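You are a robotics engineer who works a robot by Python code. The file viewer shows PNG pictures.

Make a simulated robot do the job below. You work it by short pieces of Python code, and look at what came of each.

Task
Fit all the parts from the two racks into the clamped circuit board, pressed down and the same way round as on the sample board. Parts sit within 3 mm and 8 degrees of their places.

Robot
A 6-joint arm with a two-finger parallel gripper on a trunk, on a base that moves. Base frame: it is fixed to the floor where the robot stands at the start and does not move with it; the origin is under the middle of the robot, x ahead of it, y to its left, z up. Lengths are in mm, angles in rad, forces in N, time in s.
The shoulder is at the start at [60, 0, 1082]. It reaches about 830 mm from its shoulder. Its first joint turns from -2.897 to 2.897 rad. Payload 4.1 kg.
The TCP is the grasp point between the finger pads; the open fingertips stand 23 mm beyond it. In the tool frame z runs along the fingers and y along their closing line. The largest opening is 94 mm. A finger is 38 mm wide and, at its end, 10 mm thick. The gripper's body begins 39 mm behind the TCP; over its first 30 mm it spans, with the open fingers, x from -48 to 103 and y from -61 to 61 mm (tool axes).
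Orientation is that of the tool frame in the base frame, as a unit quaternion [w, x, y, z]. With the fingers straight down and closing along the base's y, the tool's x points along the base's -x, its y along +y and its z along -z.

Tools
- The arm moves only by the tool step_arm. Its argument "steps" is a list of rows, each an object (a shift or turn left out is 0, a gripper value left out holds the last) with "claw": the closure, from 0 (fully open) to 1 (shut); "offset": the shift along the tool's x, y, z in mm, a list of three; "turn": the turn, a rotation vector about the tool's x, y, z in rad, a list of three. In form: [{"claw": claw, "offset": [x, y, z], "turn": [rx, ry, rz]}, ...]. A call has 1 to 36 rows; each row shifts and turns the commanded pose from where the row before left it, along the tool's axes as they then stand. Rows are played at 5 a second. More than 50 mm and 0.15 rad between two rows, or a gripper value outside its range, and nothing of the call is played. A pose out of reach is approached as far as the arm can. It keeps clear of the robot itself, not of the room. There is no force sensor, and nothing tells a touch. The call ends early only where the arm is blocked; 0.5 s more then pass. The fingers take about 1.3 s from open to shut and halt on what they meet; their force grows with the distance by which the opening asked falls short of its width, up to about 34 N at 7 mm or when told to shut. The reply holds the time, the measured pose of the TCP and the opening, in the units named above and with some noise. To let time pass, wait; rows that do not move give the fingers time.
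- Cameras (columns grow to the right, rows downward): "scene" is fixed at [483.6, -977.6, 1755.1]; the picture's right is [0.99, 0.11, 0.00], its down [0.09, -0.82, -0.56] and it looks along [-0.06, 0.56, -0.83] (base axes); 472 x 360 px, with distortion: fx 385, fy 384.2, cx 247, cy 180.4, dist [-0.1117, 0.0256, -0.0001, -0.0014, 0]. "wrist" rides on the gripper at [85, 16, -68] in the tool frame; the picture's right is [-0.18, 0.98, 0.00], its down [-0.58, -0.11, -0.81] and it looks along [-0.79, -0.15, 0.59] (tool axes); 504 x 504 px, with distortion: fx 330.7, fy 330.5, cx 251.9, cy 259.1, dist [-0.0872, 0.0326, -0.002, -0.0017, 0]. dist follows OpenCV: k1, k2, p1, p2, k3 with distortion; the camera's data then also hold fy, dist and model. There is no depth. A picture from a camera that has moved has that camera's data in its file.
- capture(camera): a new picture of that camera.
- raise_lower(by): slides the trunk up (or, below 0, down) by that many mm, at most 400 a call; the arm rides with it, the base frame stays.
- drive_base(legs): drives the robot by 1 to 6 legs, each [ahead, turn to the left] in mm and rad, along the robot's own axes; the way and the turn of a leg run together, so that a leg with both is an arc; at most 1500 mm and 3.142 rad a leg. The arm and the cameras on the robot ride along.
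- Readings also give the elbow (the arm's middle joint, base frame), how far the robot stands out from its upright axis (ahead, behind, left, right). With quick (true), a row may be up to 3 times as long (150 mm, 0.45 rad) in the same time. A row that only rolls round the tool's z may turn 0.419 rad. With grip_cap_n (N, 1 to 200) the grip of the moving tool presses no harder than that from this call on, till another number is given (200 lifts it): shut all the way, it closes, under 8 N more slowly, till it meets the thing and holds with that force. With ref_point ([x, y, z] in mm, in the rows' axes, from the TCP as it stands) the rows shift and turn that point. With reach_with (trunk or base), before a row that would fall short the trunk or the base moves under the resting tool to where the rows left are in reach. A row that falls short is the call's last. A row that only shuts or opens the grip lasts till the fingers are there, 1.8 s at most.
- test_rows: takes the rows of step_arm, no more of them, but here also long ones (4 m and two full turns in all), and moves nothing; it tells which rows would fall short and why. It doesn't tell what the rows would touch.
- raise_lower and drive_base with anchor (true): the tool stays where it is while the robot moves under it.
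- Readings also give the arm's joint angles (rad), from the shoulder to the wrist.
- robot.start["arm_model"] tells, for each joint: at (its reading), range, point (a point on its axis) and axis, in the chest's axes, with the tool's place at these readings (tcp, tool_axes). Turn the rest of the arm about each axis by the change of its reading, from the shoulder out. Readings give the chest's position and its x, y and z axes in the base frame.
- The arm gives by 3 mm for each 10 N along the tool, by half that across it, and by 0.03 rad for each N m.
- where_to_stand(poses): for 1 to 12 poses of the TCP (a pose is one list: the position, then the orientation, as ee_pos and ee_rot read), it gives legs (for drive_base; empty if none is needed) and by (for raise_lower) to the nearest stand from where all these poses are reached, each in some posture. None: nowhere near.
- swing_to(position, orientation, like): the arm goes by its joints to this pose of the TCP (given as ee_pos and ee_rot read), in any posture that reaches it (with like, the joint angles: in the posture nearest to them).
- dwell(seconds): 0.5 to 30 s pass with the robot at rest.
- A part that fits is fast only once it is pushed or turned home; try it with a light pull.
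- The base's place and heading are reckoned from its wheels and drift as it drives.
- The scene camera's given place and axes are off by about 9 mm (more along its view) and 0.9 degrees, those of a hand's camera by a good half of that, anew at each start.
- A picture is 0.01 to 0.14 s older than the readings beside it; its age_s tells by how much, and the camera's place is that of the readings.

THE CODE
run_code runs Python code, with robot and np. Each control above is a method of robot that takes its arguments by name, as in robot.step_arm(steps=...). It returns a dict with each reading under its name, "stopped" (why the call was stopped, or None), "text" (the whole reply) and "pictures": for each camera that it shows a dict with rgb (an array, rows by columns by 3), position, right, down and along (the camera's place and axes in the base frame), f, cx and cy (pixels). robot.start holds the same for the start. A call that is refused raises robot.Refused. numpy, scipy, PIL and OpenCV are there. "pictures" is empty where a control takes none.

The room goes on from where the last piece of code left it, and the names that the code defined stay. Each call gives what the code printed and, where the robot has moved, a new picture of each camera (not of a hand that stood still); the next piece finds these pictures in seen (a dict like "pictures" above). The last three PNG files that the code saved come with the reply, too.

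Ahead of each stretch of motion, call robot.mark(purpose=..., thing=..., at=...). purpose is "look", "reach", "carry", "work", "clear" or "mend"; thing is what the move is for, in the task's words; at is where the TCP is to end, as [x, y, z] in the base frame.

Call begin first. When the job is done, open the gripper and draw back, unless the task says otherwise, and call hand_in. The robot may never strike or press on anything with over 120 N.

Request:
begin()

```text
The code runs in /workdir/runs/start0.
t: 0.0
ee_pos: [347.3, 235.5, 1105.3]
ee_rot: [0.0, 0.0, 1.0, 0.0]
finger_gap: 94.0
joint angles: [-0.686, 0.049, 0.0, 1.958, 0.0, 1.134, 0.686]
elbow: [99.7, 32.3, 1393.7]
trunk travel left (down, up): [-512.0, 78.0]
robot x, y, heading: [3.2, 0.1, 0.003]
stands out: [401.0, 255.0, 297.0, 268.0]
chest position: [-0.5, 0.1, 1082.2]
chest axes: [[1.0, 0.0, 0.0], [0.0, 1.0, -0.0001], [0.0, 0.0001, 1.0]]
at 0 s; pictures: scene, wrist
```

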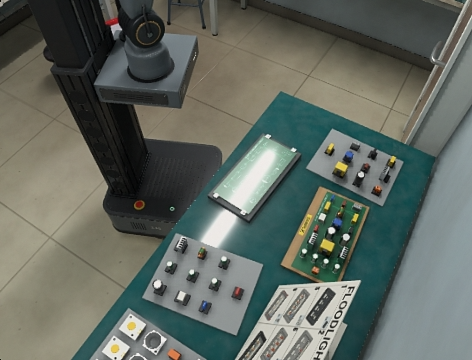

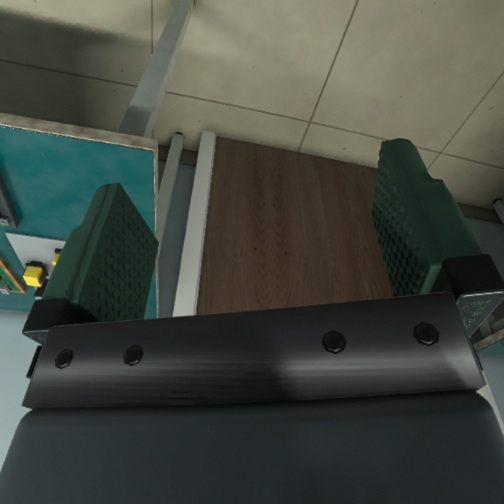

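```python
import numpy as np, cv2
from PIL import Image
s=robot.start
for k,v in s.items():
    if k!='pictures': print(k, v)
for k,v in s['pictures'].items():
    print(k, {a:b for a,b in v.items() if a!='rgb'})
im=s['pictures']['scene']['rgb']
Image.fromarray(im[100:360,100:440]).resize((1360,1040),Image.LANCZOS).save('a.png')
```

```text
stopped None
text t: 0.0
ee_pos: [347.3, 235.5, 1105.3]
ee_rot: [0.0, 0.0, 1.0, 0.0]
finger_gap: 94.0
joint angles: [-0.686, 0.049, 0.0, 1.958, 0.0, 1.134, 0.686]
elbow: [99.7, 32.3, 1393.7]
trunk travel left (down, up): [-512.0, 78.0]
robot x, y, heading: [3.2, 0.1, 0.003]
stands out: [401.0, 255.0, 297.0, 268.0]
chest position: [-0.5, 0.1, 1082.2]
chest axes: [[1.0, 0.0, 0.0], [0.0, 1.0, -0.0001], [0.0, 0.0001, 1.0]]
t 0.0
ee_pos [347.3, 235.5, 1105.3]
ee_rot [0.0, 0.0, 1.0, 0.0]
finger_gap 94.0
joint angles [-0.686, 0.049, 0.0, 1.958, 0.0, 1.134, 0.686]
elbow [99.7, 32.3, 1393.7]
trunk travel left (down, up) [-512.0, 78.0]
robot x, y, heading [3.2, 0.1, 0.003]
stands out [401.0, 255.0, 297.0, 268.0]
chest position [-0.5, 0.1, 1082.2]
chest axes [[1.0, 0.0, 0.0], [0.0, 1.0, -0.0001], [0.0, 0.0001, 1.0]]
arm_model {'at': [-0.68626, 0.04904, 0.0, 1.95808, -0.00017, 1.13446, 0.68626], 'range': [[-2.86234, 2.86234], [-1.46608, 2.05949], [0.0, 0.0], [0.03491, 2.56563], [-2.86234, 2.86234], [-2.00713, 2.00713], [-3.00197, 3.00197]], 'point': [[60.0, -0.1, -160.8], [60.0, -0.1, 0.1], [63.6, 2.8, 93.6], [99.9, 32.5, 310.1], [187.3, 104.1, 297.4], [347.9, 235.6, 200.6], [347.9, 235.6, 130.6]], 'axis': [[0.0, 0.0001, -1.0], [-0.6336, 0.7737, 0.0001], [0.0, 0.0, 0.0], [-0.6336, 0.7737, 0.0001], [0.7012, 0.5743, -0.4226], [-0.6336, 0.7736, 0.0], [0.0, 0.0, -1.0]], 'slides': [False, False, False, False, False, False, False], 'tcp': [347.9, 235.6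, 23.6], 'tool_axes': [[-1.0, 0.0, 0.0], [0.0, 1.0, 0.0], [0.0, 0.0, -1.0]]}
scene {'position': array([ 483.6, -977.6, 1755.1]), 'right': array([0.9935, 0.1138, 0.    ]), 'down': array([ 0.0944, -0.8238, -0.559 ]), 'along': array([-0.0636,  0.5554, -0.8292]), 'f': 385.0, 'cx': 247.0, 'cy': 180.4, 'fy': 384.2, 'dist': array([-1.117e-01,  2.560e-02, -1.000e-04, -1.400e-03,  0.000e+00]), 'model': 'radial', 'age_s': 0.114}
wrist {'position': array([ 261.8,  251.5, 1174.9]), 'right': array([ 1.834e-01,  9.830e-01, -8.000e-04]), 'down': array([ 0.5816, -0.1077,  0.8063]), 'along': array([ 0.7926, -0.1484, -0.5915]), 'f': 330.7, 'cx': 251.9, 'cy': 259.1, 'fy': 330.5, 'dist': array([-0.0872,  0.0326, -0.002 , -0.0017,  0.    ]), 'model': 'radial', 'age_s': 0.028}
at 0 s; pictures: a.png
```

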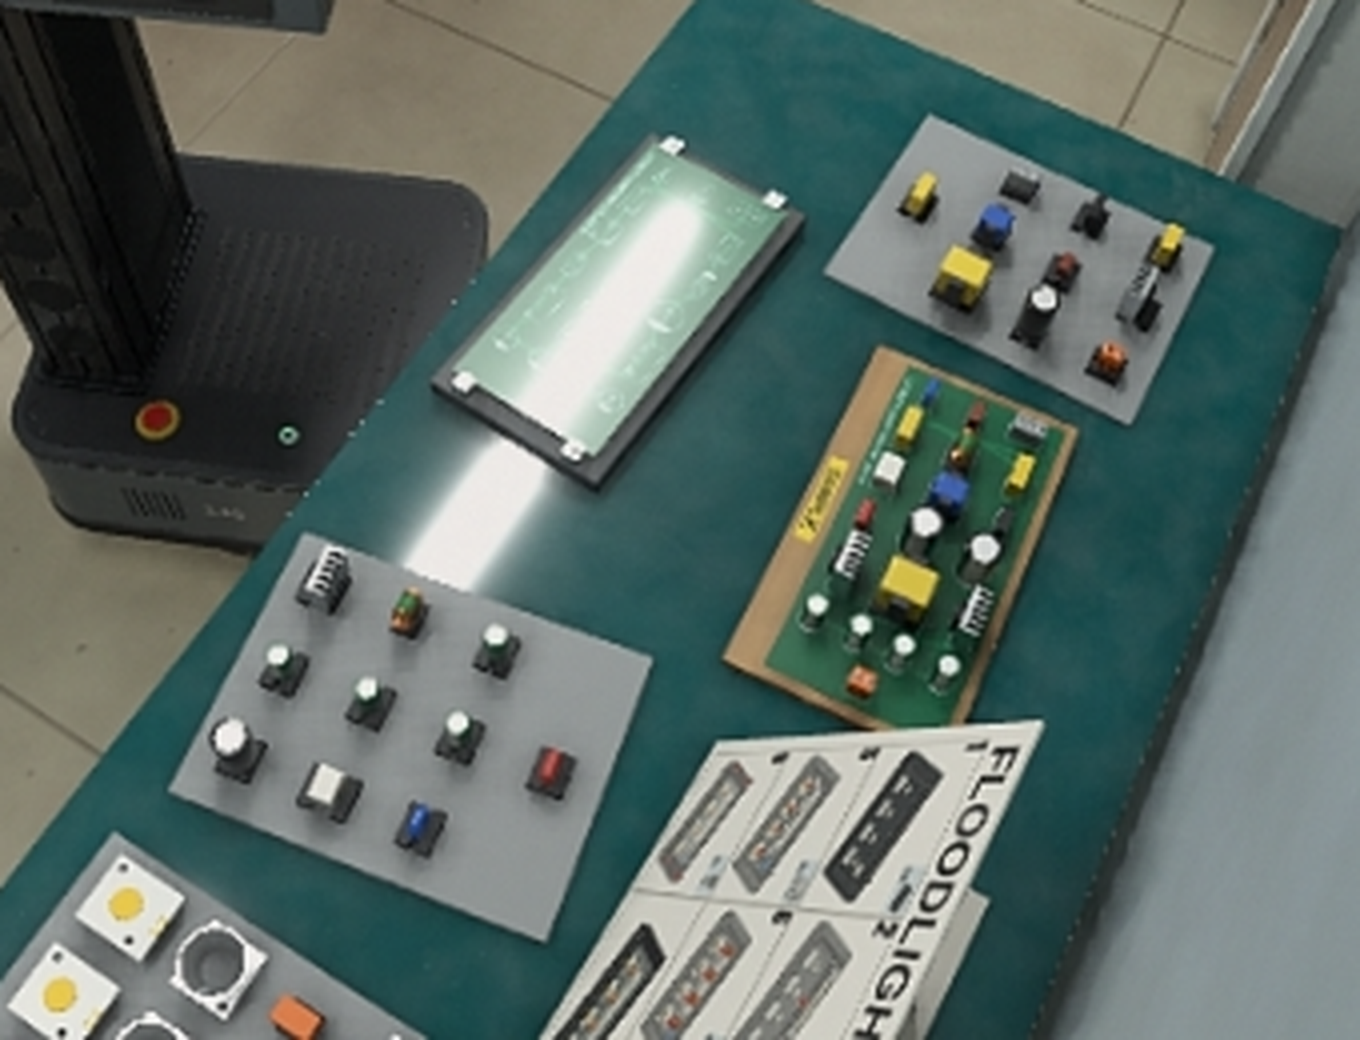

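```python
from scipy.spatial.transform import Rotation as Rot
from scipy.optimize import least_squares
import pickle, time
def K(p): return np.array([[p['f'],0,p['cx']],[0,p['fy'],p['cy']],[0,0,1.]])
def Rc(p):
    R=np.array([p['right'],p['down'],p['along']],float).T
    u,_,v=np.linalg.svd(R); return u@v
def proj(p,X):
    X=np.atleast_2d(np.asarray(X,float)); c=(X-p['position'])@Rc(p)
    x=c[:,0]/c[:,2]; y=c[:,1]/c[:,2]; k1,k2,p1,p2,k3=p['dist']; r2=x*x+y*y
    d=1+k1*r2+k2*r2*r2+k3*r2**3
    xd=x*d+2*p1*x*y+p2*(r2+2*x*x); yd=y*d+p1*(r2+2*y*y)+2*p2*x*y
    return np.stack([xd*p['f']+p['cx'],yd*p['fy']+p['cy']],1)
def ray(p,uv):
    uv=np.atleast_2d(np.asarray(uv,float))
    n=cv2.undistortPointsIter(uv.reshape(-1,1,2),K(p),np.array(p['dist'],float),None,None,(cv2.TERM_CRITERIA_COUNT|cv2.TERM_CRITERIA_EPS,50,1e-9)).reshape(-1,2)
    d=np.c_[n,np.ones(len(n))]@Rc(p).T
    return d/np.linalg.norm(d,axis=1,keepdims=True)
def onz(p,uv,z):
    d=ray(p,uv); t=(z-p['position'][2])/d[:,2]; return p['position']+d*t[:,None]
def tri(obs):
    A=np.zeros((3,3)); b=np.zeros(3)
    for p,uv in obs:
        d=ray(p,uv)[0]; M=np.eye(3)-np.outer(d,d); A+=M; b+=M@p['position']
    X=np.linalg.solve(A,b)
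    return X,[np.round(proj(p,X)[0]-uv,1) for p,uv in obs]
def avg(cam,n=6):
    ps=[];rs=[]
    for i in range(n):
        r=robot.capture(camera=cam); ps.append(r['pictures'][cam]); rs.append(r)
    p=dict(ps[-1]); p['rgb']=np.mean([q['rgb'].astype(np.float32) for q in ps],0)
    for k in ['position','right','down','along']: p[k]=np.mean([q[k] for q in ps],0)
    p['rd']=[{k:v for k,v in r.items() if k!='pictures'} for r in rs]
    return p
def u8(a): return np.clip(a,0,255).astype(np.uint8)
def crop(p,x0,y0,x1,y1,s,name,gamma=1.0,grid=0):
    a=p['rgb'][y0:y1,x0:x1].astype(np.float32)
    a=255*(np.clip(a,0,255)/255)**gamma
    a=u8(cv2.resize(a,None,fx=s,fy=s,interpolation=cv2.INTER_CUBIC)).copy()
    if grid:
        for x in range((x0//grid+1)*grid,x1,grid):
            X=int((x-x0+.5)*s); cv2.line(a,(X,0),(X,8),(255,255,0),1); cv2.putText(a,str(x),(X-12,22),0,0.4,(255,255,0),1)
        for y in range((y0//grid+1)*grid,y1,grid):
            Y=int((y-y0+.5)*s); cv2.line(a,(0,Y),(8,Y),(255,255,0),1); cv2.putText(a,str(y),(10,Y+4),0,0.4,(255,255,0),1)
    Image.fromarray(a).save(name)
t0=time.time()
S0=avg('scene',12); W0=avg('wrist',6)
print(time.time()-t0, S0['rd'][-1]['text'])
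print([r['ee_pos'] for r in W0['rd']],[r['ee_rot'] for r in W0['rd']])
crop(S0,0,0,472,360,3,'a.png',grid=20)
crop(W0,0,90,200,340,5,'b.png',grid=20)
crop(S0,270,115,420,295,7,'c.png',grid=20)
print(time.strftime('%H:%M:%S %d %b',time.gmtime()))
```

```text
6.155606269836426 taken
Traceback (most recent call last):
  File "code2", line 50, in <module>
    print([r['ee_pos'] for r in W0['rd']],[r['ee_rot'] for r in W0['rd']])
           ~^^^^^^^^^^
KeyError: 'ee_pos'
at 0 s; pictures: none, as the robot has not moved
```

```python
print(W0['rd'][-1]); print({k:v for k,v in W0.items() if k not in('rgb','rd')})
crop(S0,0,0,472,360,3,'a.png',grid=20)
crop(W0,0,90,200,340,5,'b.png',grid=20)
crop(S0,270,115,420,295,7,'c.png',grid=20)
```

```text
{'stopped': None, 'text': 'taken', 'taken': ''}
{'position': array([ 261.8,  251.5, 1174.9]), 'right': array([ 1.834e-01,  9.830e-01, -8.000e-04]), 'down': array([ 0.5816, -0.1077,  0.8063]), 'along': array([ 0.7926, -0.1484, -0.5915]), 'f': 330.7, 'cx': 251.9, 'cy': 259.1, 'fy': 330.5, 'dist': array([-0.0872,  0.0326, -0.002 , -0.0017,  0.    ]), 'model': 'radial', 'age_s': 0.028}
at 0 s; pictures: a.png, b.png, c.png
```

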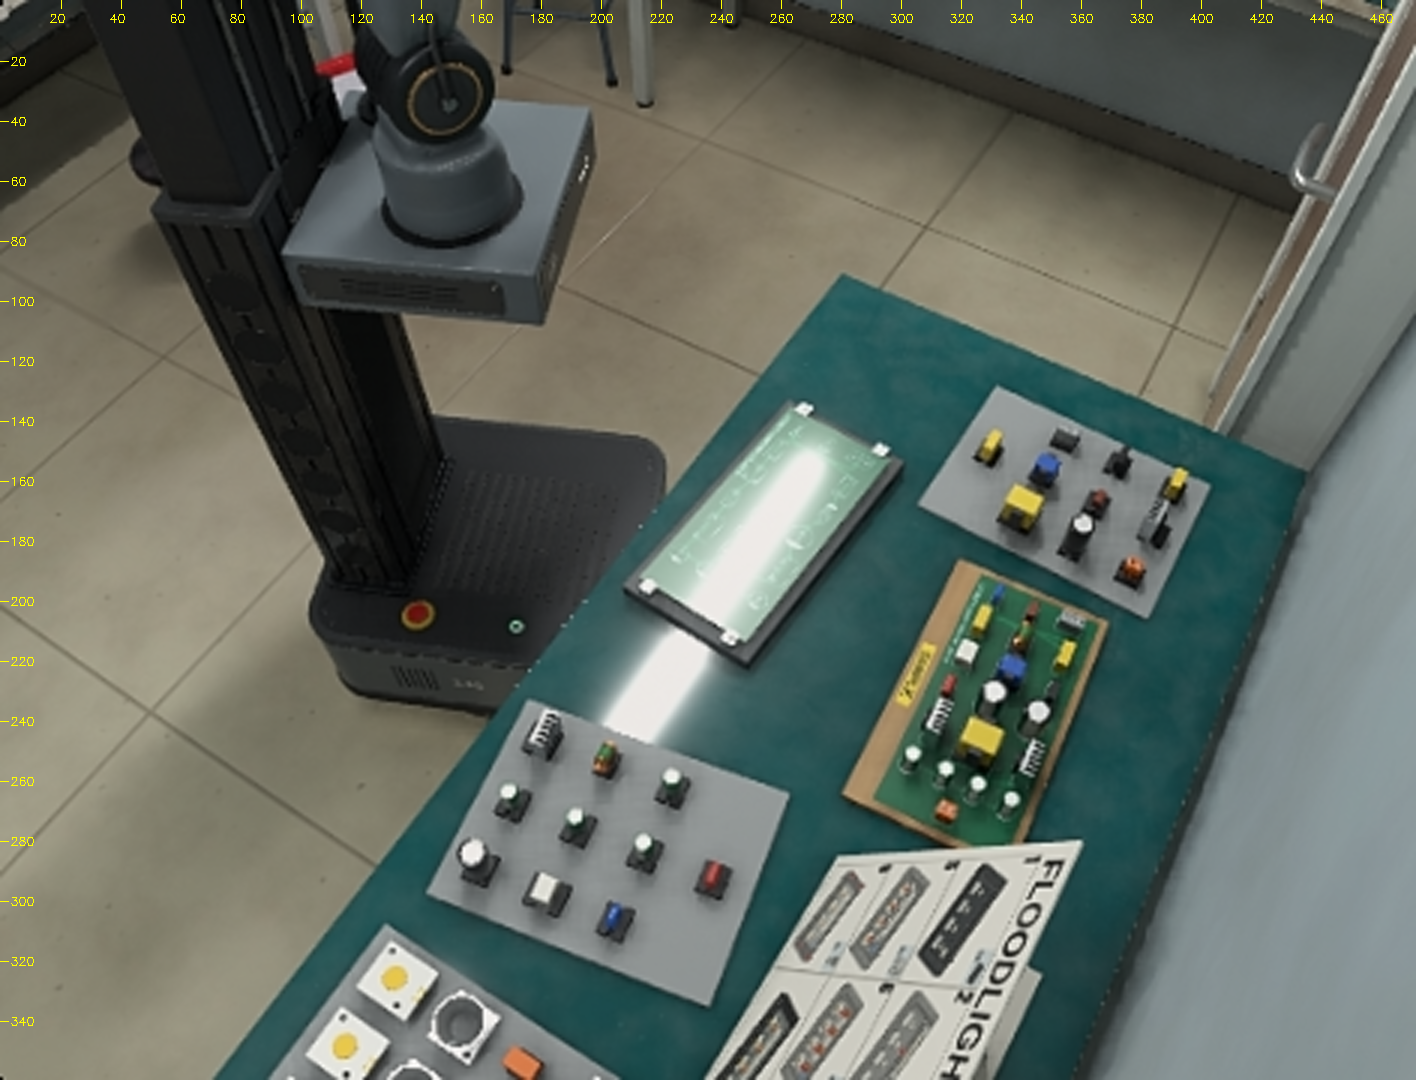

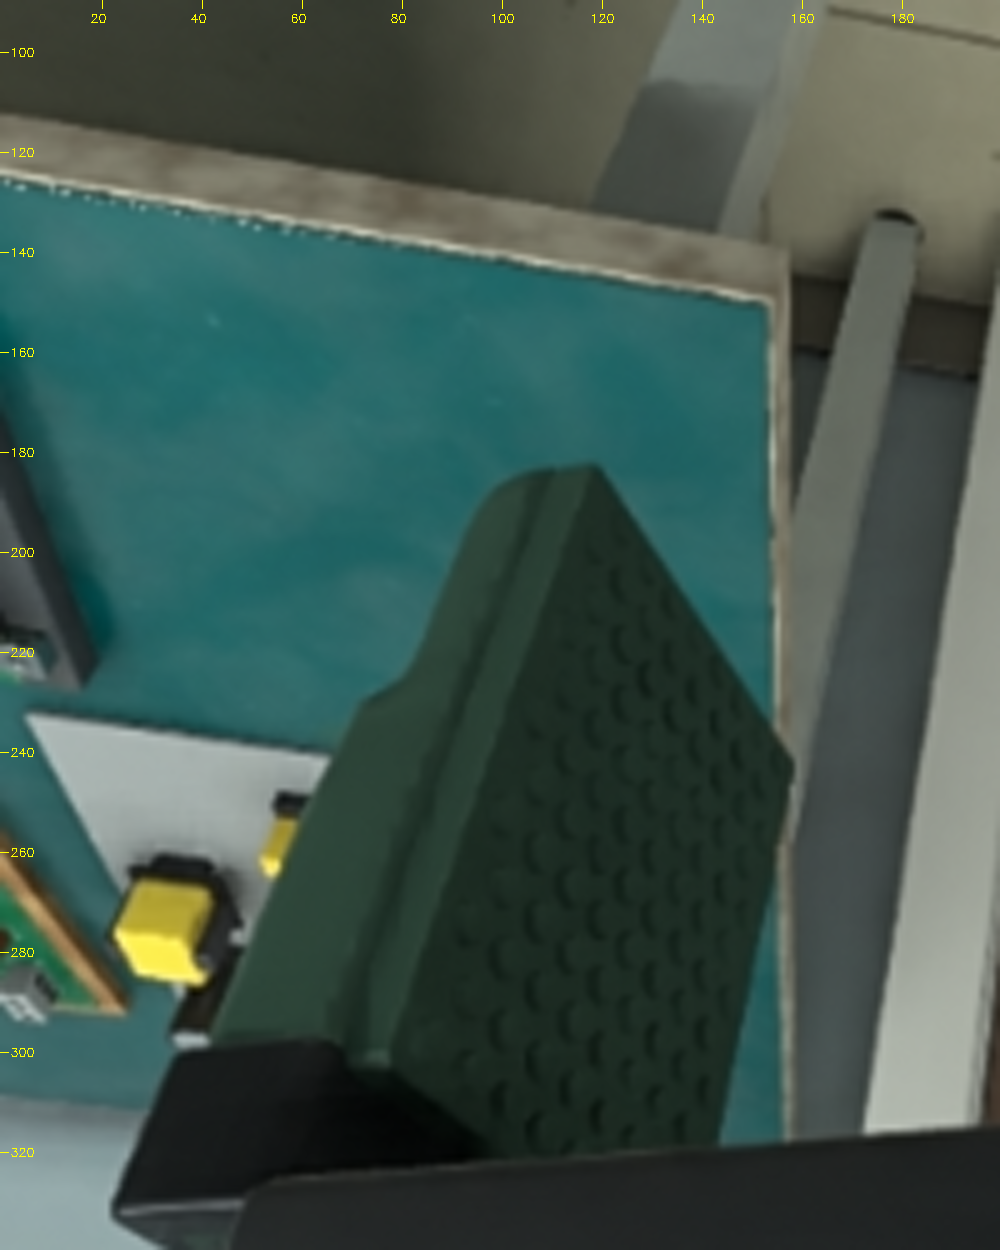

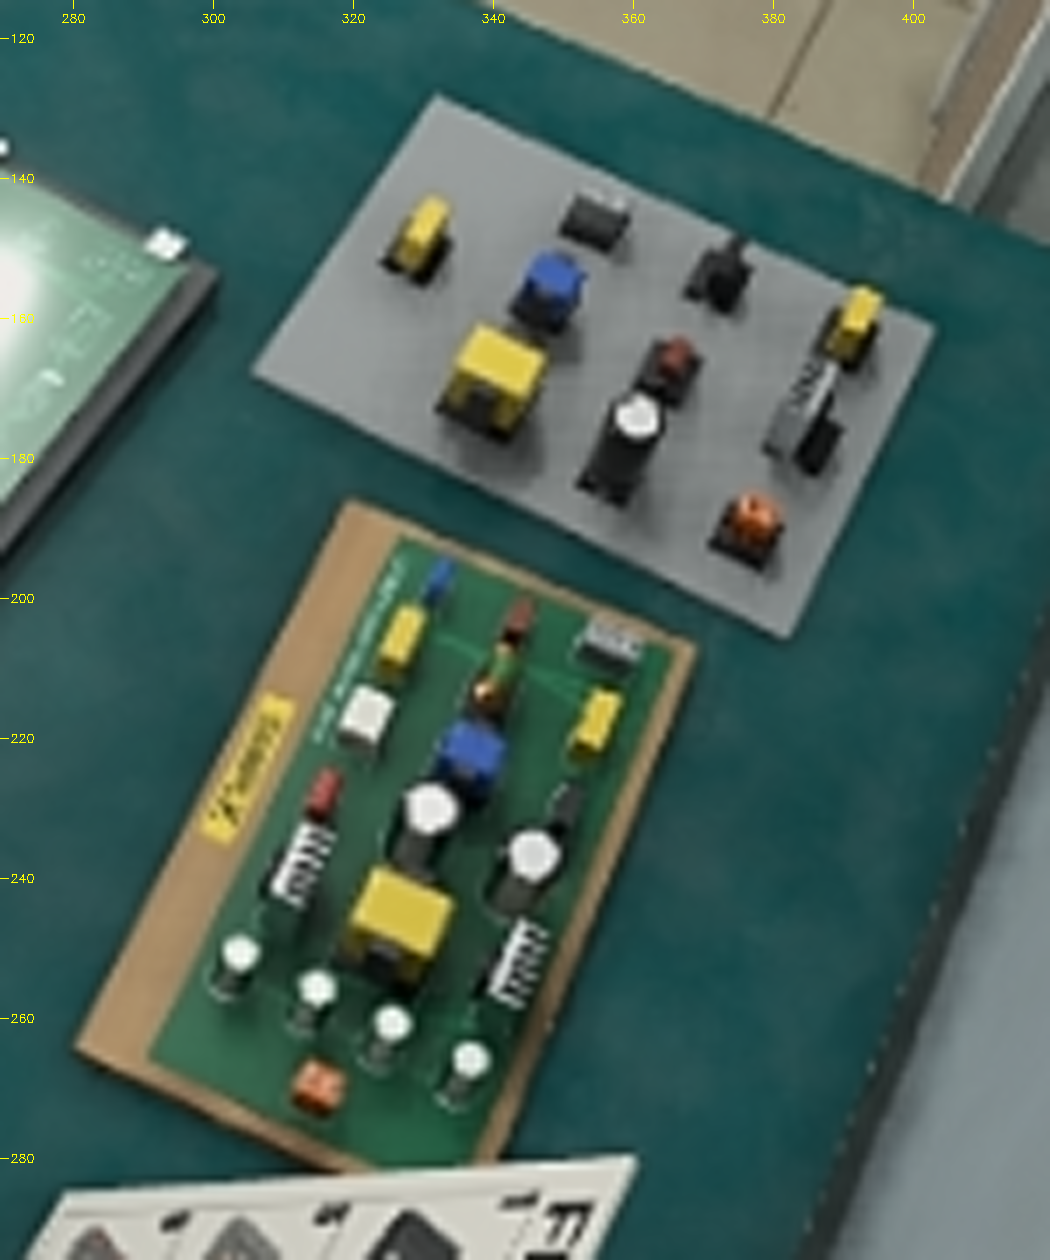

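```python
for a,b in [((280.3,90.7),(153.5,150.5)),((305.7,167.5),(4.5,232)),((368.8,207),(24.5,292)),((300.5,154.5),(16,226))]:
    print(tri([(S0,a),(W0,b)]))
a=robot.capture(camera='scene')['pictures']['scene']['rgb'];b=robot.capture(camera='scene')['pictures']['scene']['rgb']
print(np.abs(a.astype(int)-b).mean())
def ortho(p,z,o,ex,ey,w,h,s):
    # image col -> ex, row -> ey ; o = centre ; s px per mm
    W=int(w*s);H=int(h*s)
    u,v=np.meshgrid((np.arange(W)-W/2)/s,(np.arange(H)-H/2)/s)
    X=np.array([o[0],o[1],z])+u.reshape(-1,1)*np.array([ex[0],ex[1],0])+v.reshape(-1,1)*np.array([ey[0],ey[1],0])
    uv=proj(p,X).astype(np.float32)
    c=(X-p['position'])@Rc(p)
    bad=(c[:,2]<=1)|(np.hypot(c[:,0],c[:,1])>1.35*c[:,2]); uv[bad]=-10
    return cv2.remap(p['rgb'].astype(np.float32),uv[:,0].reshape(H,W),uv[:,1].reshape(H,W),cv2.INTER_CUBIC)
```

```text
(array([491.74573409,  70.54046411, 797.24616724]), [array([ 2., -1.]), array([-3.7, -5.4])])
(array([ 593.34618593, -262.92553445,  798.70857425]), [array([ 3. , -1.3]), array([-4.5, -4.5])])
(array([ 782.1540227 , -381.61723685,  798.41449742]), [array([ 3.4, -1.9]), array([-3.4, -3.8])])
(array([ 575.60233599, -219.4951925 ,  806.54686533]), [array([ 3.2, -1.4]), array([-5. , -5.1])])
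0.8013771186440678
at 0 s; pictures: none, as the robot has not moved
```

```python
o=ortho(S0,798,(480,-450),(0,-1),(-1,0),1200,1000,1.1)
o=u8(o).copy()
H,W=o.shape[:2]
for x in range(0,1001,100):
    Y=int(H/2-(x-480)*1.1); cv2.line(o,(0,Y),(W,Y),(255,255,0),1); cv2.putText(o,'x%d'%x,(2,Y-2),0,.45,(255,255,0))
for y in range(-1000,101,100):
    X=int(W/2-(y+450)*1.1); cv2.line(o,(X,0),(X,H),(255,255,0),1); cv2.putText(o,'y%d'%y,(X+2,14),0,.45,(255,255,0))
Image.fromarray(o).save('a.png')
for n,uv in dict(tc=(280.3,90.7),te=(72,359),tb=(435,157),tb2=(360,355),b1=(263,134),b2=(300.5,153),b3=(249,221),b4=(208,196),s1=(320,186),s2=(369,207),s4=(280,264),ra1=(332,128),ra2=(403,161),ra3=(382,206),ra4=(305.7,167.5),rb1=(175,233),rb2=(263,264),rb3=(236,335),rb4=(142,297)).items():
    print(n,onz(S0,uv,798).round())
```

```text
tc [[485.  64. 798.]]
te [[  58. -890.  798.]]
tb [[1002. -177.  798.]]
tb2 [[ 732. -800.  798.]]
b1 [[ 441. -148.  798.]]
b2 [[ 566. -213.  798.]]
b3 [[ 431. -473.  798.]]
b4 [[ 303. -404.  798.]]
s1 [[ 629. -332.  798.]]
s2 [[ 772. -389.  798.]]
s4 [[ 527. -591.  798.]]
ra1 [[668. -95. 798.]]
ra2 [[ 893. -206.  798.]]
ra3 [[ 811. -381.  798.]]
ra4 [[ 584. -268.  798.]]
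rb1 [[ 233. -533.  798.]]
rb2 [[ 482. -596.  798.]]
rb3 [[ 435. -784.  798.]]
rb4 [[ 187. -720.  798.]]
at 0 s; pictures: a.png
```

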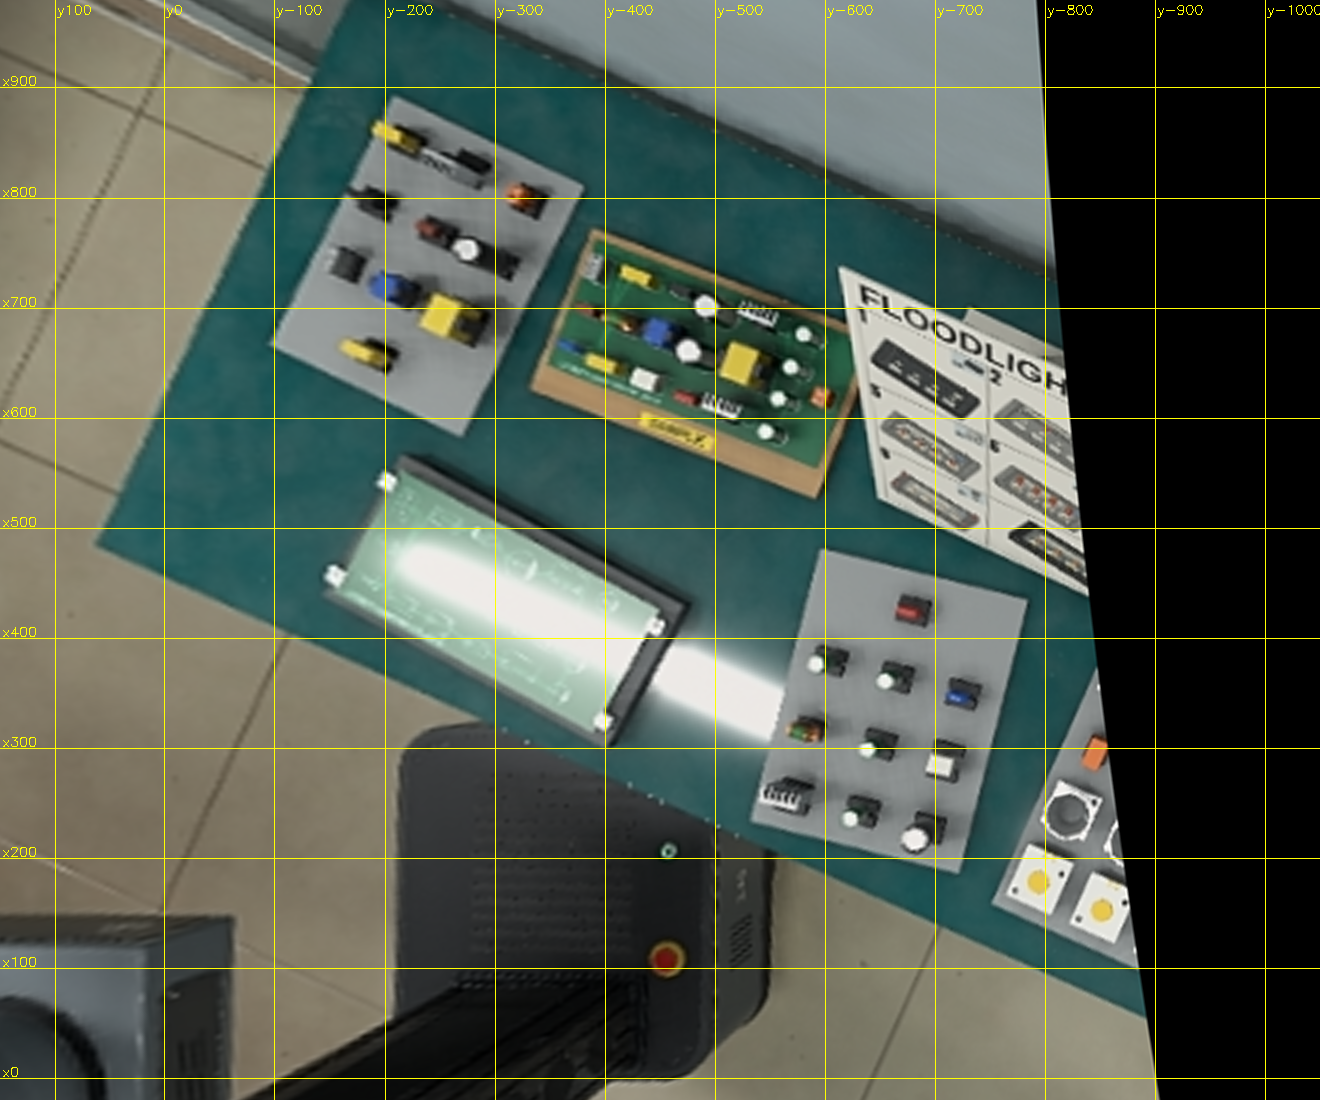

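```python
def Rdown(yaw,tilt=0.0):
    # yaw: direction (base) in which the camera looks (= -tool x); tilt>0 turns the camera's view further downward
    R=np.diag([-1.,1,-1])
    return Rot.from_euler('z',yaw).as_matrix()@R@Rot.from_euler('y',tilt).as_matrix()
def quat(R):
    q=Rot.from_matrix(R).as_quat(); return [q[3],q[0],q[1],q[2]]
def Rq(q): return Rot.from_quat([q[1],q[2],q[3],q[0]]).as_matrix()
print(Rdown(0,0.4)@np.array([-.79,-.15,.59]))
pts=[(845,-225),(800,-325),(655,-195),(215,-690),(345,-725),(425,-680),(255,-575),(455,-190),(350,-380),(530,-220),(400,-280)]
P=[[x,y,850]+quat(Rdown(-0.42)) for x,y in pts]
print(robot.where_to_stand(poses=P)['text'])
print(robot.where_to_stand(poses=P[:3]+P[7:])['text'])
print(robot.where_to_stand(poses=P[3:])['text'])
pts=np.array(pts,float)
for x in range(160,320,20):
    print(x,[ '%d/%d'%(np.hypot(*(pts-[x,y]).T).min(),np.hypot(*(pts-[x,y]).T).max()) for y in range(-40,-241,-20)])
print('leg',onz(W0,(191,2),0), onz(W0,(178,133),0))
crop(W0,0,0,260,260,4,'b.png',grid=20)
for uv in [(95,84),(181,92),(197,37)]:
    print([onz(S0,uv,z).round() for z in (900,920)])
```

```text
[ 0.49788136 -0.15       -0.85106648]
legs: [[0.0, -0.785], [424.3, 0.0], [0.0, 0.524]]
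by: -400.0
legs: [[225.0, 0.0]]
by: 0.0
legs: [[0.0, -1.571], [300.0, 0.0], [0.0, 1.571]]
by: 0.0
160 ['330/709', '322/704', '312/700', '300/696', '288/693', '277/690', '268/688', '260/686', '252/685', '247/685', '236/685']
180 ['313/704', '304/685', '296/680', '284/676', '272/673', '260/670', '250/668', '241/666', '234/665', '228/665', '220/665']
200 ['295/700', '286/680', '277/661', '269/657', '256/653', '244/650', '233/648', '223/646', '215/645', '208/645', '203/645']
220 ['278/696', '268/676', '259/657', '251/637', '240/633', '228/630', '216/628', '205/626', '196/625', '189/625', '184/625']
240 ['262/693', '251/673', '241/653', '233/633', '226/614', '212/610', '200/608', '188/606', '178/605', '170/605', '164/605']
260 ['246/690', '234/670', '223/650', '214/630', '207/610', '197/591', '184/588', '172/586', '161/585', '152/585', '145/585']
280 ['230/688', '218/668', '206/648', '196/628', '188/608', '182/588', '169/568', '156/566', '144/565', '134/565', '126/565']
300 ['215/686', '202/666', '190/646', '179/626', '170/606', '162/586', '156/566', '141/546', '128/545', '116/545', '107/545']
leg [[532.5777816   16.67904656   0.        ]] [[ 946.6015909  -176.78151434    0.        ]]
[array([[-126.,  -78.,  900.]]), array([[-112.,  -99.,  920.]])]
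[array([[169., -89., 900.]]), array([[ 177., -110.,  920.]])]
[array([[164., 205., 900.]]), array([[172., 177., 920.]])]
at 0 s; pictures: scene, wrist, b.png
```

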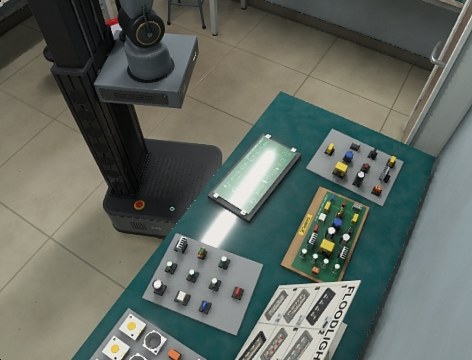

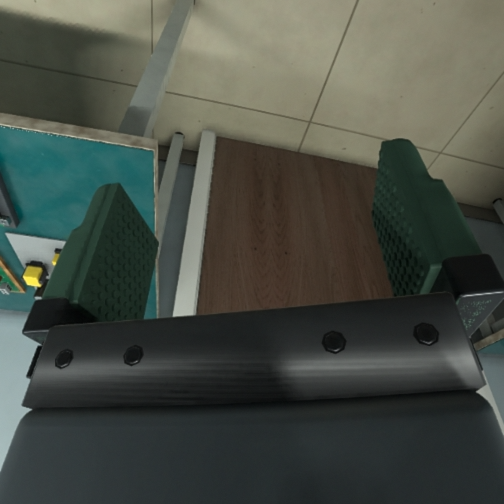

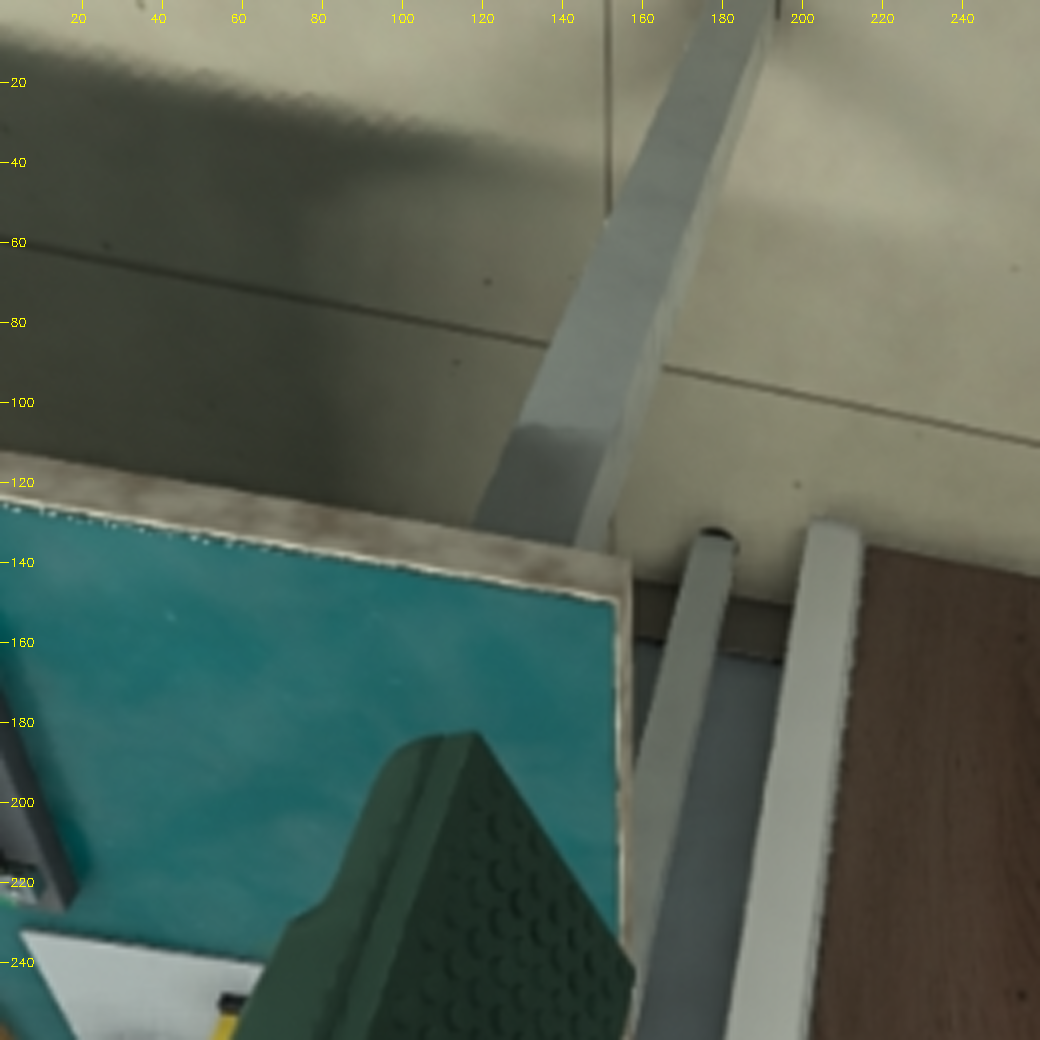

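```python
from scipy.spatial.transform import Slerp
R0=Rq(s['ee_rot']); p0=np.array(s['ee_pos'])
CT=R0.T@(W0['position']-p0); CR=R0.T@Rc(W0)
print(CT,CR)
def camat(pos,R,rgb=None):
    p={k:W0[k] for k in('f','fy','cx','cy','dist')}; p['position']=np.array(pos)+R@CT; M=R@CR
    p['right'],p['down'],p['along']=M[:,0],M[:,1],M[:,2]; p['rgb']=rgb; return p
mask=np.zeros((504,504),np.uint8)
cv2.fillPoly(mask,[np.array([(0,470),(25,410),(24,330),(75,228),(103,184),(120,182),(158,243),(146,318),(393,297),(372,215),(381,142),(410,138),(445,180),(480,252),(504,280),(490,400),(504,440),(504,504),(0,504)])],1)
def preview(pos,R,src=None,z=798):
    src=src or S0; p=camat(pos,R)
    u,v=np.meshgrid(np.arange(504),np.arange(504)); uv=np.c_[u.ravel(),v.ravel()]
    d=ray(p,uv); t=(z-p['position'][2])/np.minimum(d[:,2],-1e-3); X=p['position']+d*t[:,None]
    q=proj(src,X).astype(np.float32); c=(X-src['position'])@Rc(src); q[(c[:,2]<1)|(np.hypot(c[:,0],c[:,1])>1.0*c[:,2])]=-10
    im=cv2.remap(u8(src['rgb']),q[:,0].reshape(504,504),q[:,1].reshape(504,504),cv2.INTER_LINEAR)
    im[mask>0]//=4; return im
def lookpose(target,dist,yaw,tilt,pix=(252,110)):
    R=Rdown(yaw,tilt); p=camat([0,0,0],R); d=ray(p,pix)[0]
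    return np.array(target,float)-d*dist-R@CT,R
# arm model
AM=s['arm_model']
def fk(q,chest=(0,0,1082.2),head=0):
    T=np.eye(4); 
    for i in range(7):
        ax=np.array(AM['axis'][i]); pt=np.array(AM['point'][i])
        if np.linalg.norm(ax)<.5: continue
        Ri=Rot.from_rotvec(ax/np.linalg.norm(ax)*(q[i]-AM['at'][i])).as_matrix(); M=np.eye(4); M[:3,:3]=Ri; M[:3,3]=pt-Ri@pt; T=T@M
    H=Rot.from_euler('z',head).as_matrix()
    return H@(T[:3,:3]@np.array(AM['tcp'])+T[:3,3])+np.array(chest), H@T[:3,:3]@np.array(AM['tool_axes']).T
CMD=dict(p=p0.copy(),R=R0.copy(),claw=0.0); LAST=dict(s)
def rows_from(poses,claws=None,p=None,R=None):
    p=CMD['p'] if p is None else p; R=CMD['R'] if R is None else R; rows=[]
    for i,(p1,R1) in enumerate(poses):
        r=dict(offset=[float(x) for x in R.T@(np.array(p1)-p)],turn=[float(x) for x in Rot.from_matrix(R.T@R1).as_rotvec()])
        if claws is not None and claws[i] is not None: r['claw']=float(claws[i])
        rows.append(r); p=np.array(p1,float); R=R1
    return rows
def line(p1,R1,vmax=45,wmax=0.14,p=None,R=None):
    p=CMD['p'] if p is None else p; R=CMD['R'] if R is None else R
    rv=Rot.from_matrix(R.T@R1).as_rotvec(); n=int(np.ceil(max(np.linalg.norm(p1-p)/vmax,np.linalg.norm(rv)/wmax,1e-6)))
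    return [(p+(p1-p)*k/n,R@Rot.from_rotvec(rv*k/n).as_matrix()) for k in range(1,n+1)]
ims=[]
for a in [((590,-330,800),420,-0.42,0.3),((560,-400,800),450,-0.6,0.25),((560,-300,800),330,-0.42,0.2)]:
    pos,R=lookpose(*a); print(pos.round(),camat(pos,R)['position'].round()); ims.append(preview(pos,R))
    print(robot.test_rows(steps=rows_from(line(pos,R)))['text'])
Image.fromarray(np.hstack(ims)).save('a.png')
```

```text
[ 85.5  16.  -69.6] [[-1.83379172e-01 -5.81579824e-01 -7.92550937e-01]
 [ 9.83041869e-01 -1.07773177e-01 -1.48369895e-01]
 [ 8.73205218e-04 -8.06318703e-01  5.91480673e-01]]
[ 578. -301. 1118.] [ 529. -262. 1210.]
would fall short: row 13 (row 13: joint 5 at its end (1 is at the shoulder); short by 36.0 mm and 0.035 rad; no clear posture reaches the last pose from here; it does with the base 100.0 mm ahead and 0.0 to the left; it does with the tool turned by [-0.209, -0.471, 0.0] rad about the base axes; with reach_with the robot looks for a place from which the rows are in reach)
[ 536. -354. 1146.] [ 491. -304. 1234.]
would fall short: row 14 (row 14: joint 5 at its end (1 is at the shoulder); short by 33.0 mm and 0.035 rad; no clear posture reaches the last pose from here; it does with the base 100.0 mm ahead and 0.0 to the left; it does with the tool turned by [-0.297, -0.436, 0.0] rad about the base axes; with reach_with the robot looks for a place from which the rows are in reach)
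[ 540. -276. 1029.] [ 483. -233. 1114.]
every row is in reach
at 0 s; pictures: scene, wrist, a.png
```

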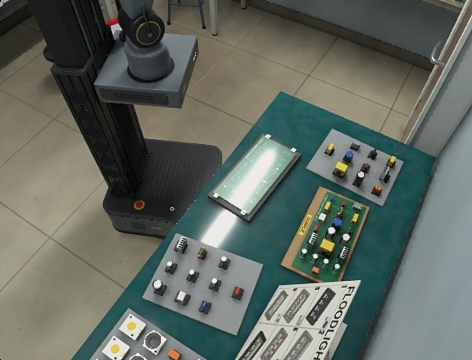

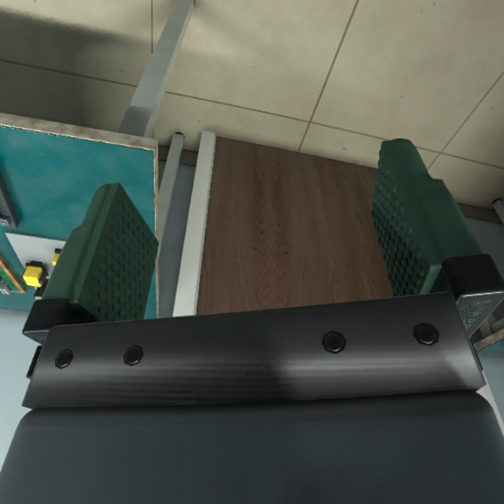

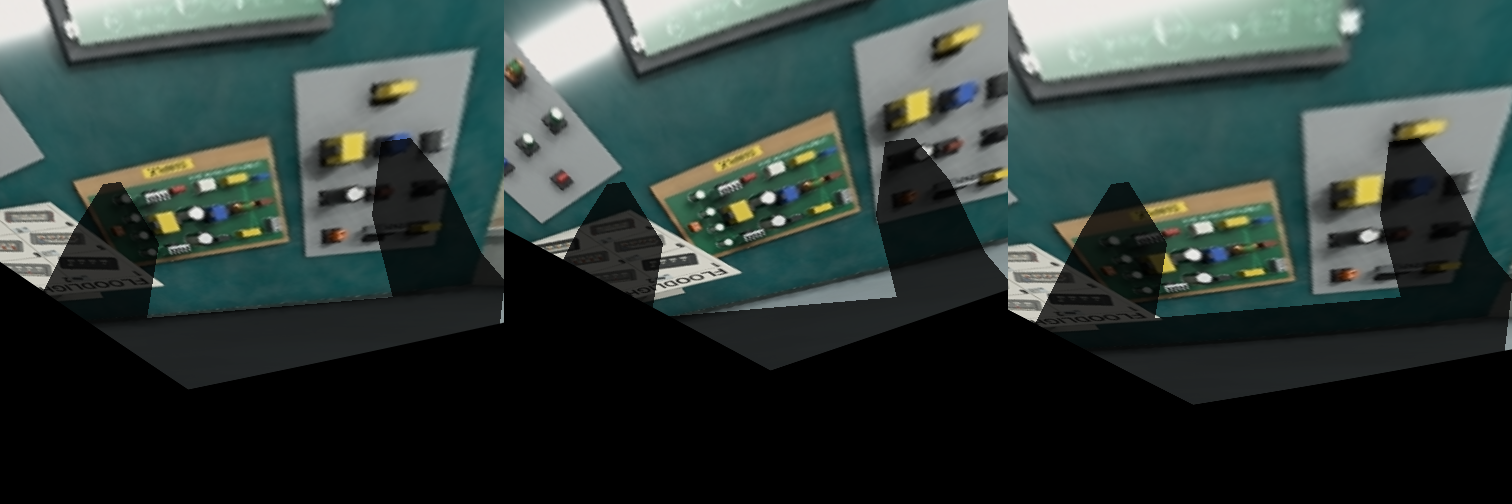

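```python
ims=[]
for a in [((450,-310,808),270,-0.4,0.15,(252,85)),((450,-310,808),250,-0.35,0.25,(252,90)),((450,-310,808),300,-0.35,0.1,(252,70))]:
    pos,R=lookpose(*a); print(pos.round(),camat(pos,R)['position'].round()); ims.append(preview(pos,R))
    print(robot.test_rows(steps=rows_from(line(pos,R)))['text'])
Image.fromarray(np.hstack(ims)).save('a.png')
```

```text
[ 450. -304.  984.] [ 388. -261. 1066.]
every row is in reach
[ 466. -311.  964.] [ 410. -274. 1052.]
every row is in reach
[ 442. -301. 1016.] [ 374. -259. 1094.]
every row is in reach
at 0 s; pictures: scene, wrist, a.png
```

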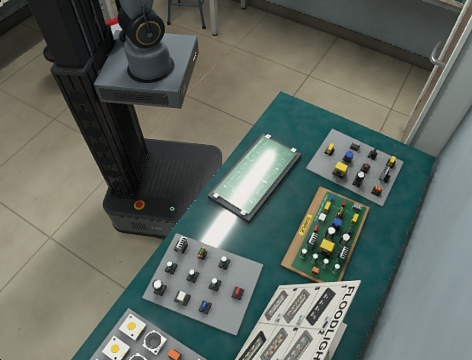

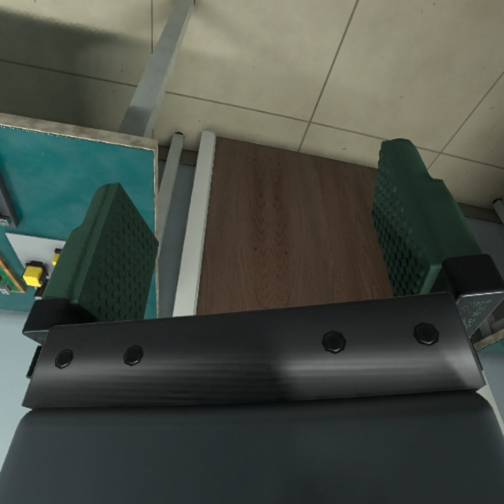

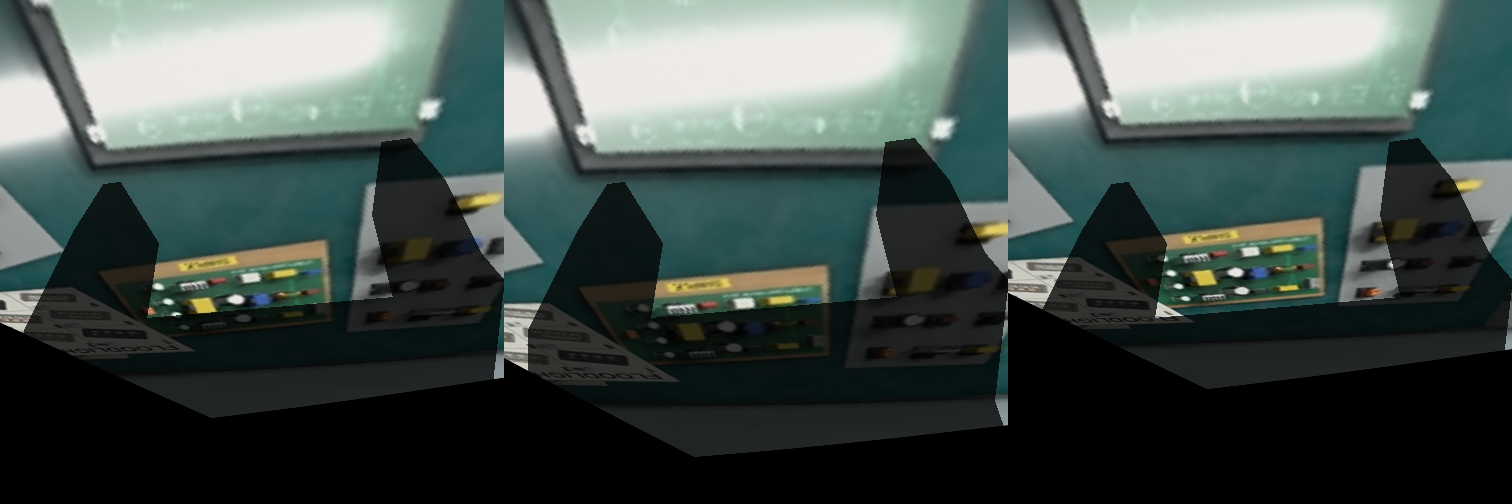

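```python
V={'W0':W0,'S0':S0}; LOG=[]
def run(poses,claws=None,quiet=False,**kw):
    global LAST
    rows=rows_from(poses,claws)
    r=robot.step_arm(steps=rows,**kw); LAST=r
    CMD['p']=np.array(poses[-1][0],float); CMD['R']=poses[-1][1]
    if claws is not None:
        for c in claws:
            if c is not None: CMD['claw']=c
    e=np.array(r['ee_pos'])-CMD['p']; er=Rot.from_matrix(Rq(r['ee_rot'])@CMD['R'].T).as_rotvec()
    LOG.append(dict(cmd=CMD['p'].copy(),R=CMD['R'].copy(),r={k:v for k,v in r.items() if k!='pictures'}))
    if not quiet: print('t',r['t'],'stop',r['stopped'],'pos',r['ee_pos'],'err',e.round(1),er.round(4),'gap',r['finger_gap'],'q',r['joint angles'],'chest',r['chest position'])
    return r
def snap(name,n=4):
    p=avg('wrist',n); p['cmd']=(CMD['p'].copy(),CMD['R'].copy()); p['last']={k:v for k,v in LAST.items() if k!='pictures'}; V[name]=p; return p
pos,R=lookpose((455,-310,808),275,-0.35,0.12,(252,105))
robot.mark(purpose='look',thing='clamped circuit board',at=[float(x) for x in pos])
r=run(line(pos,R))
print(r['text'])
p=snap('b1'); print(p['position'],r['pictures']['wrist']['position'] if r['pictures'] else None,camat(pos,R)['position'])
crop(p,0,0,504,330,3,'a.png',grid=20)
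```

```text
t 3.2 stop None pos [437.8, -295.8, 984.6] err [ 0.9 -0.9  0.4] [ 0.0045 -0.0029 -0.0027] gap 94.0 q [0.653, 0.581, 0.0, 1.595, -0.037, 1.08, -0.283] chest [-0.4, -0.1, 1082.2]
t: 3.2
ee_pos: [437.8, -295.8, 984.6]
ee_rot: [-0.058, 0.175, 0.983, 0.013]
finger_gap: 94.0
joint angles: [0.653, 0.581, 0.0, 1.595, -0.037, 1.08, -0.283]
elbow: [218.3, -121.9, 1322.2]
joints allow a turn about the tool's z of: [3.142, -2.618]
trunk travel left (down, up): [-512.0, 78.0]
robot x, y, heading: [3.2, 0.1, 0.003]
stands out: [513.0, 255.0, 268.0, 362.0]
chest position: [-0.4, -0.1, 1082.2]
chest axes: [[1.0, 0.0, -0.0001], [0.0, 1.0, 0.0002], [0.0001, -0.0002, 1.0]]
[ 371.4 -253.4 1062.9] None [ 370.51267572 -253.58166183 1063.54620552]
at 3 s; pictures: scene, wrist, a.png
```

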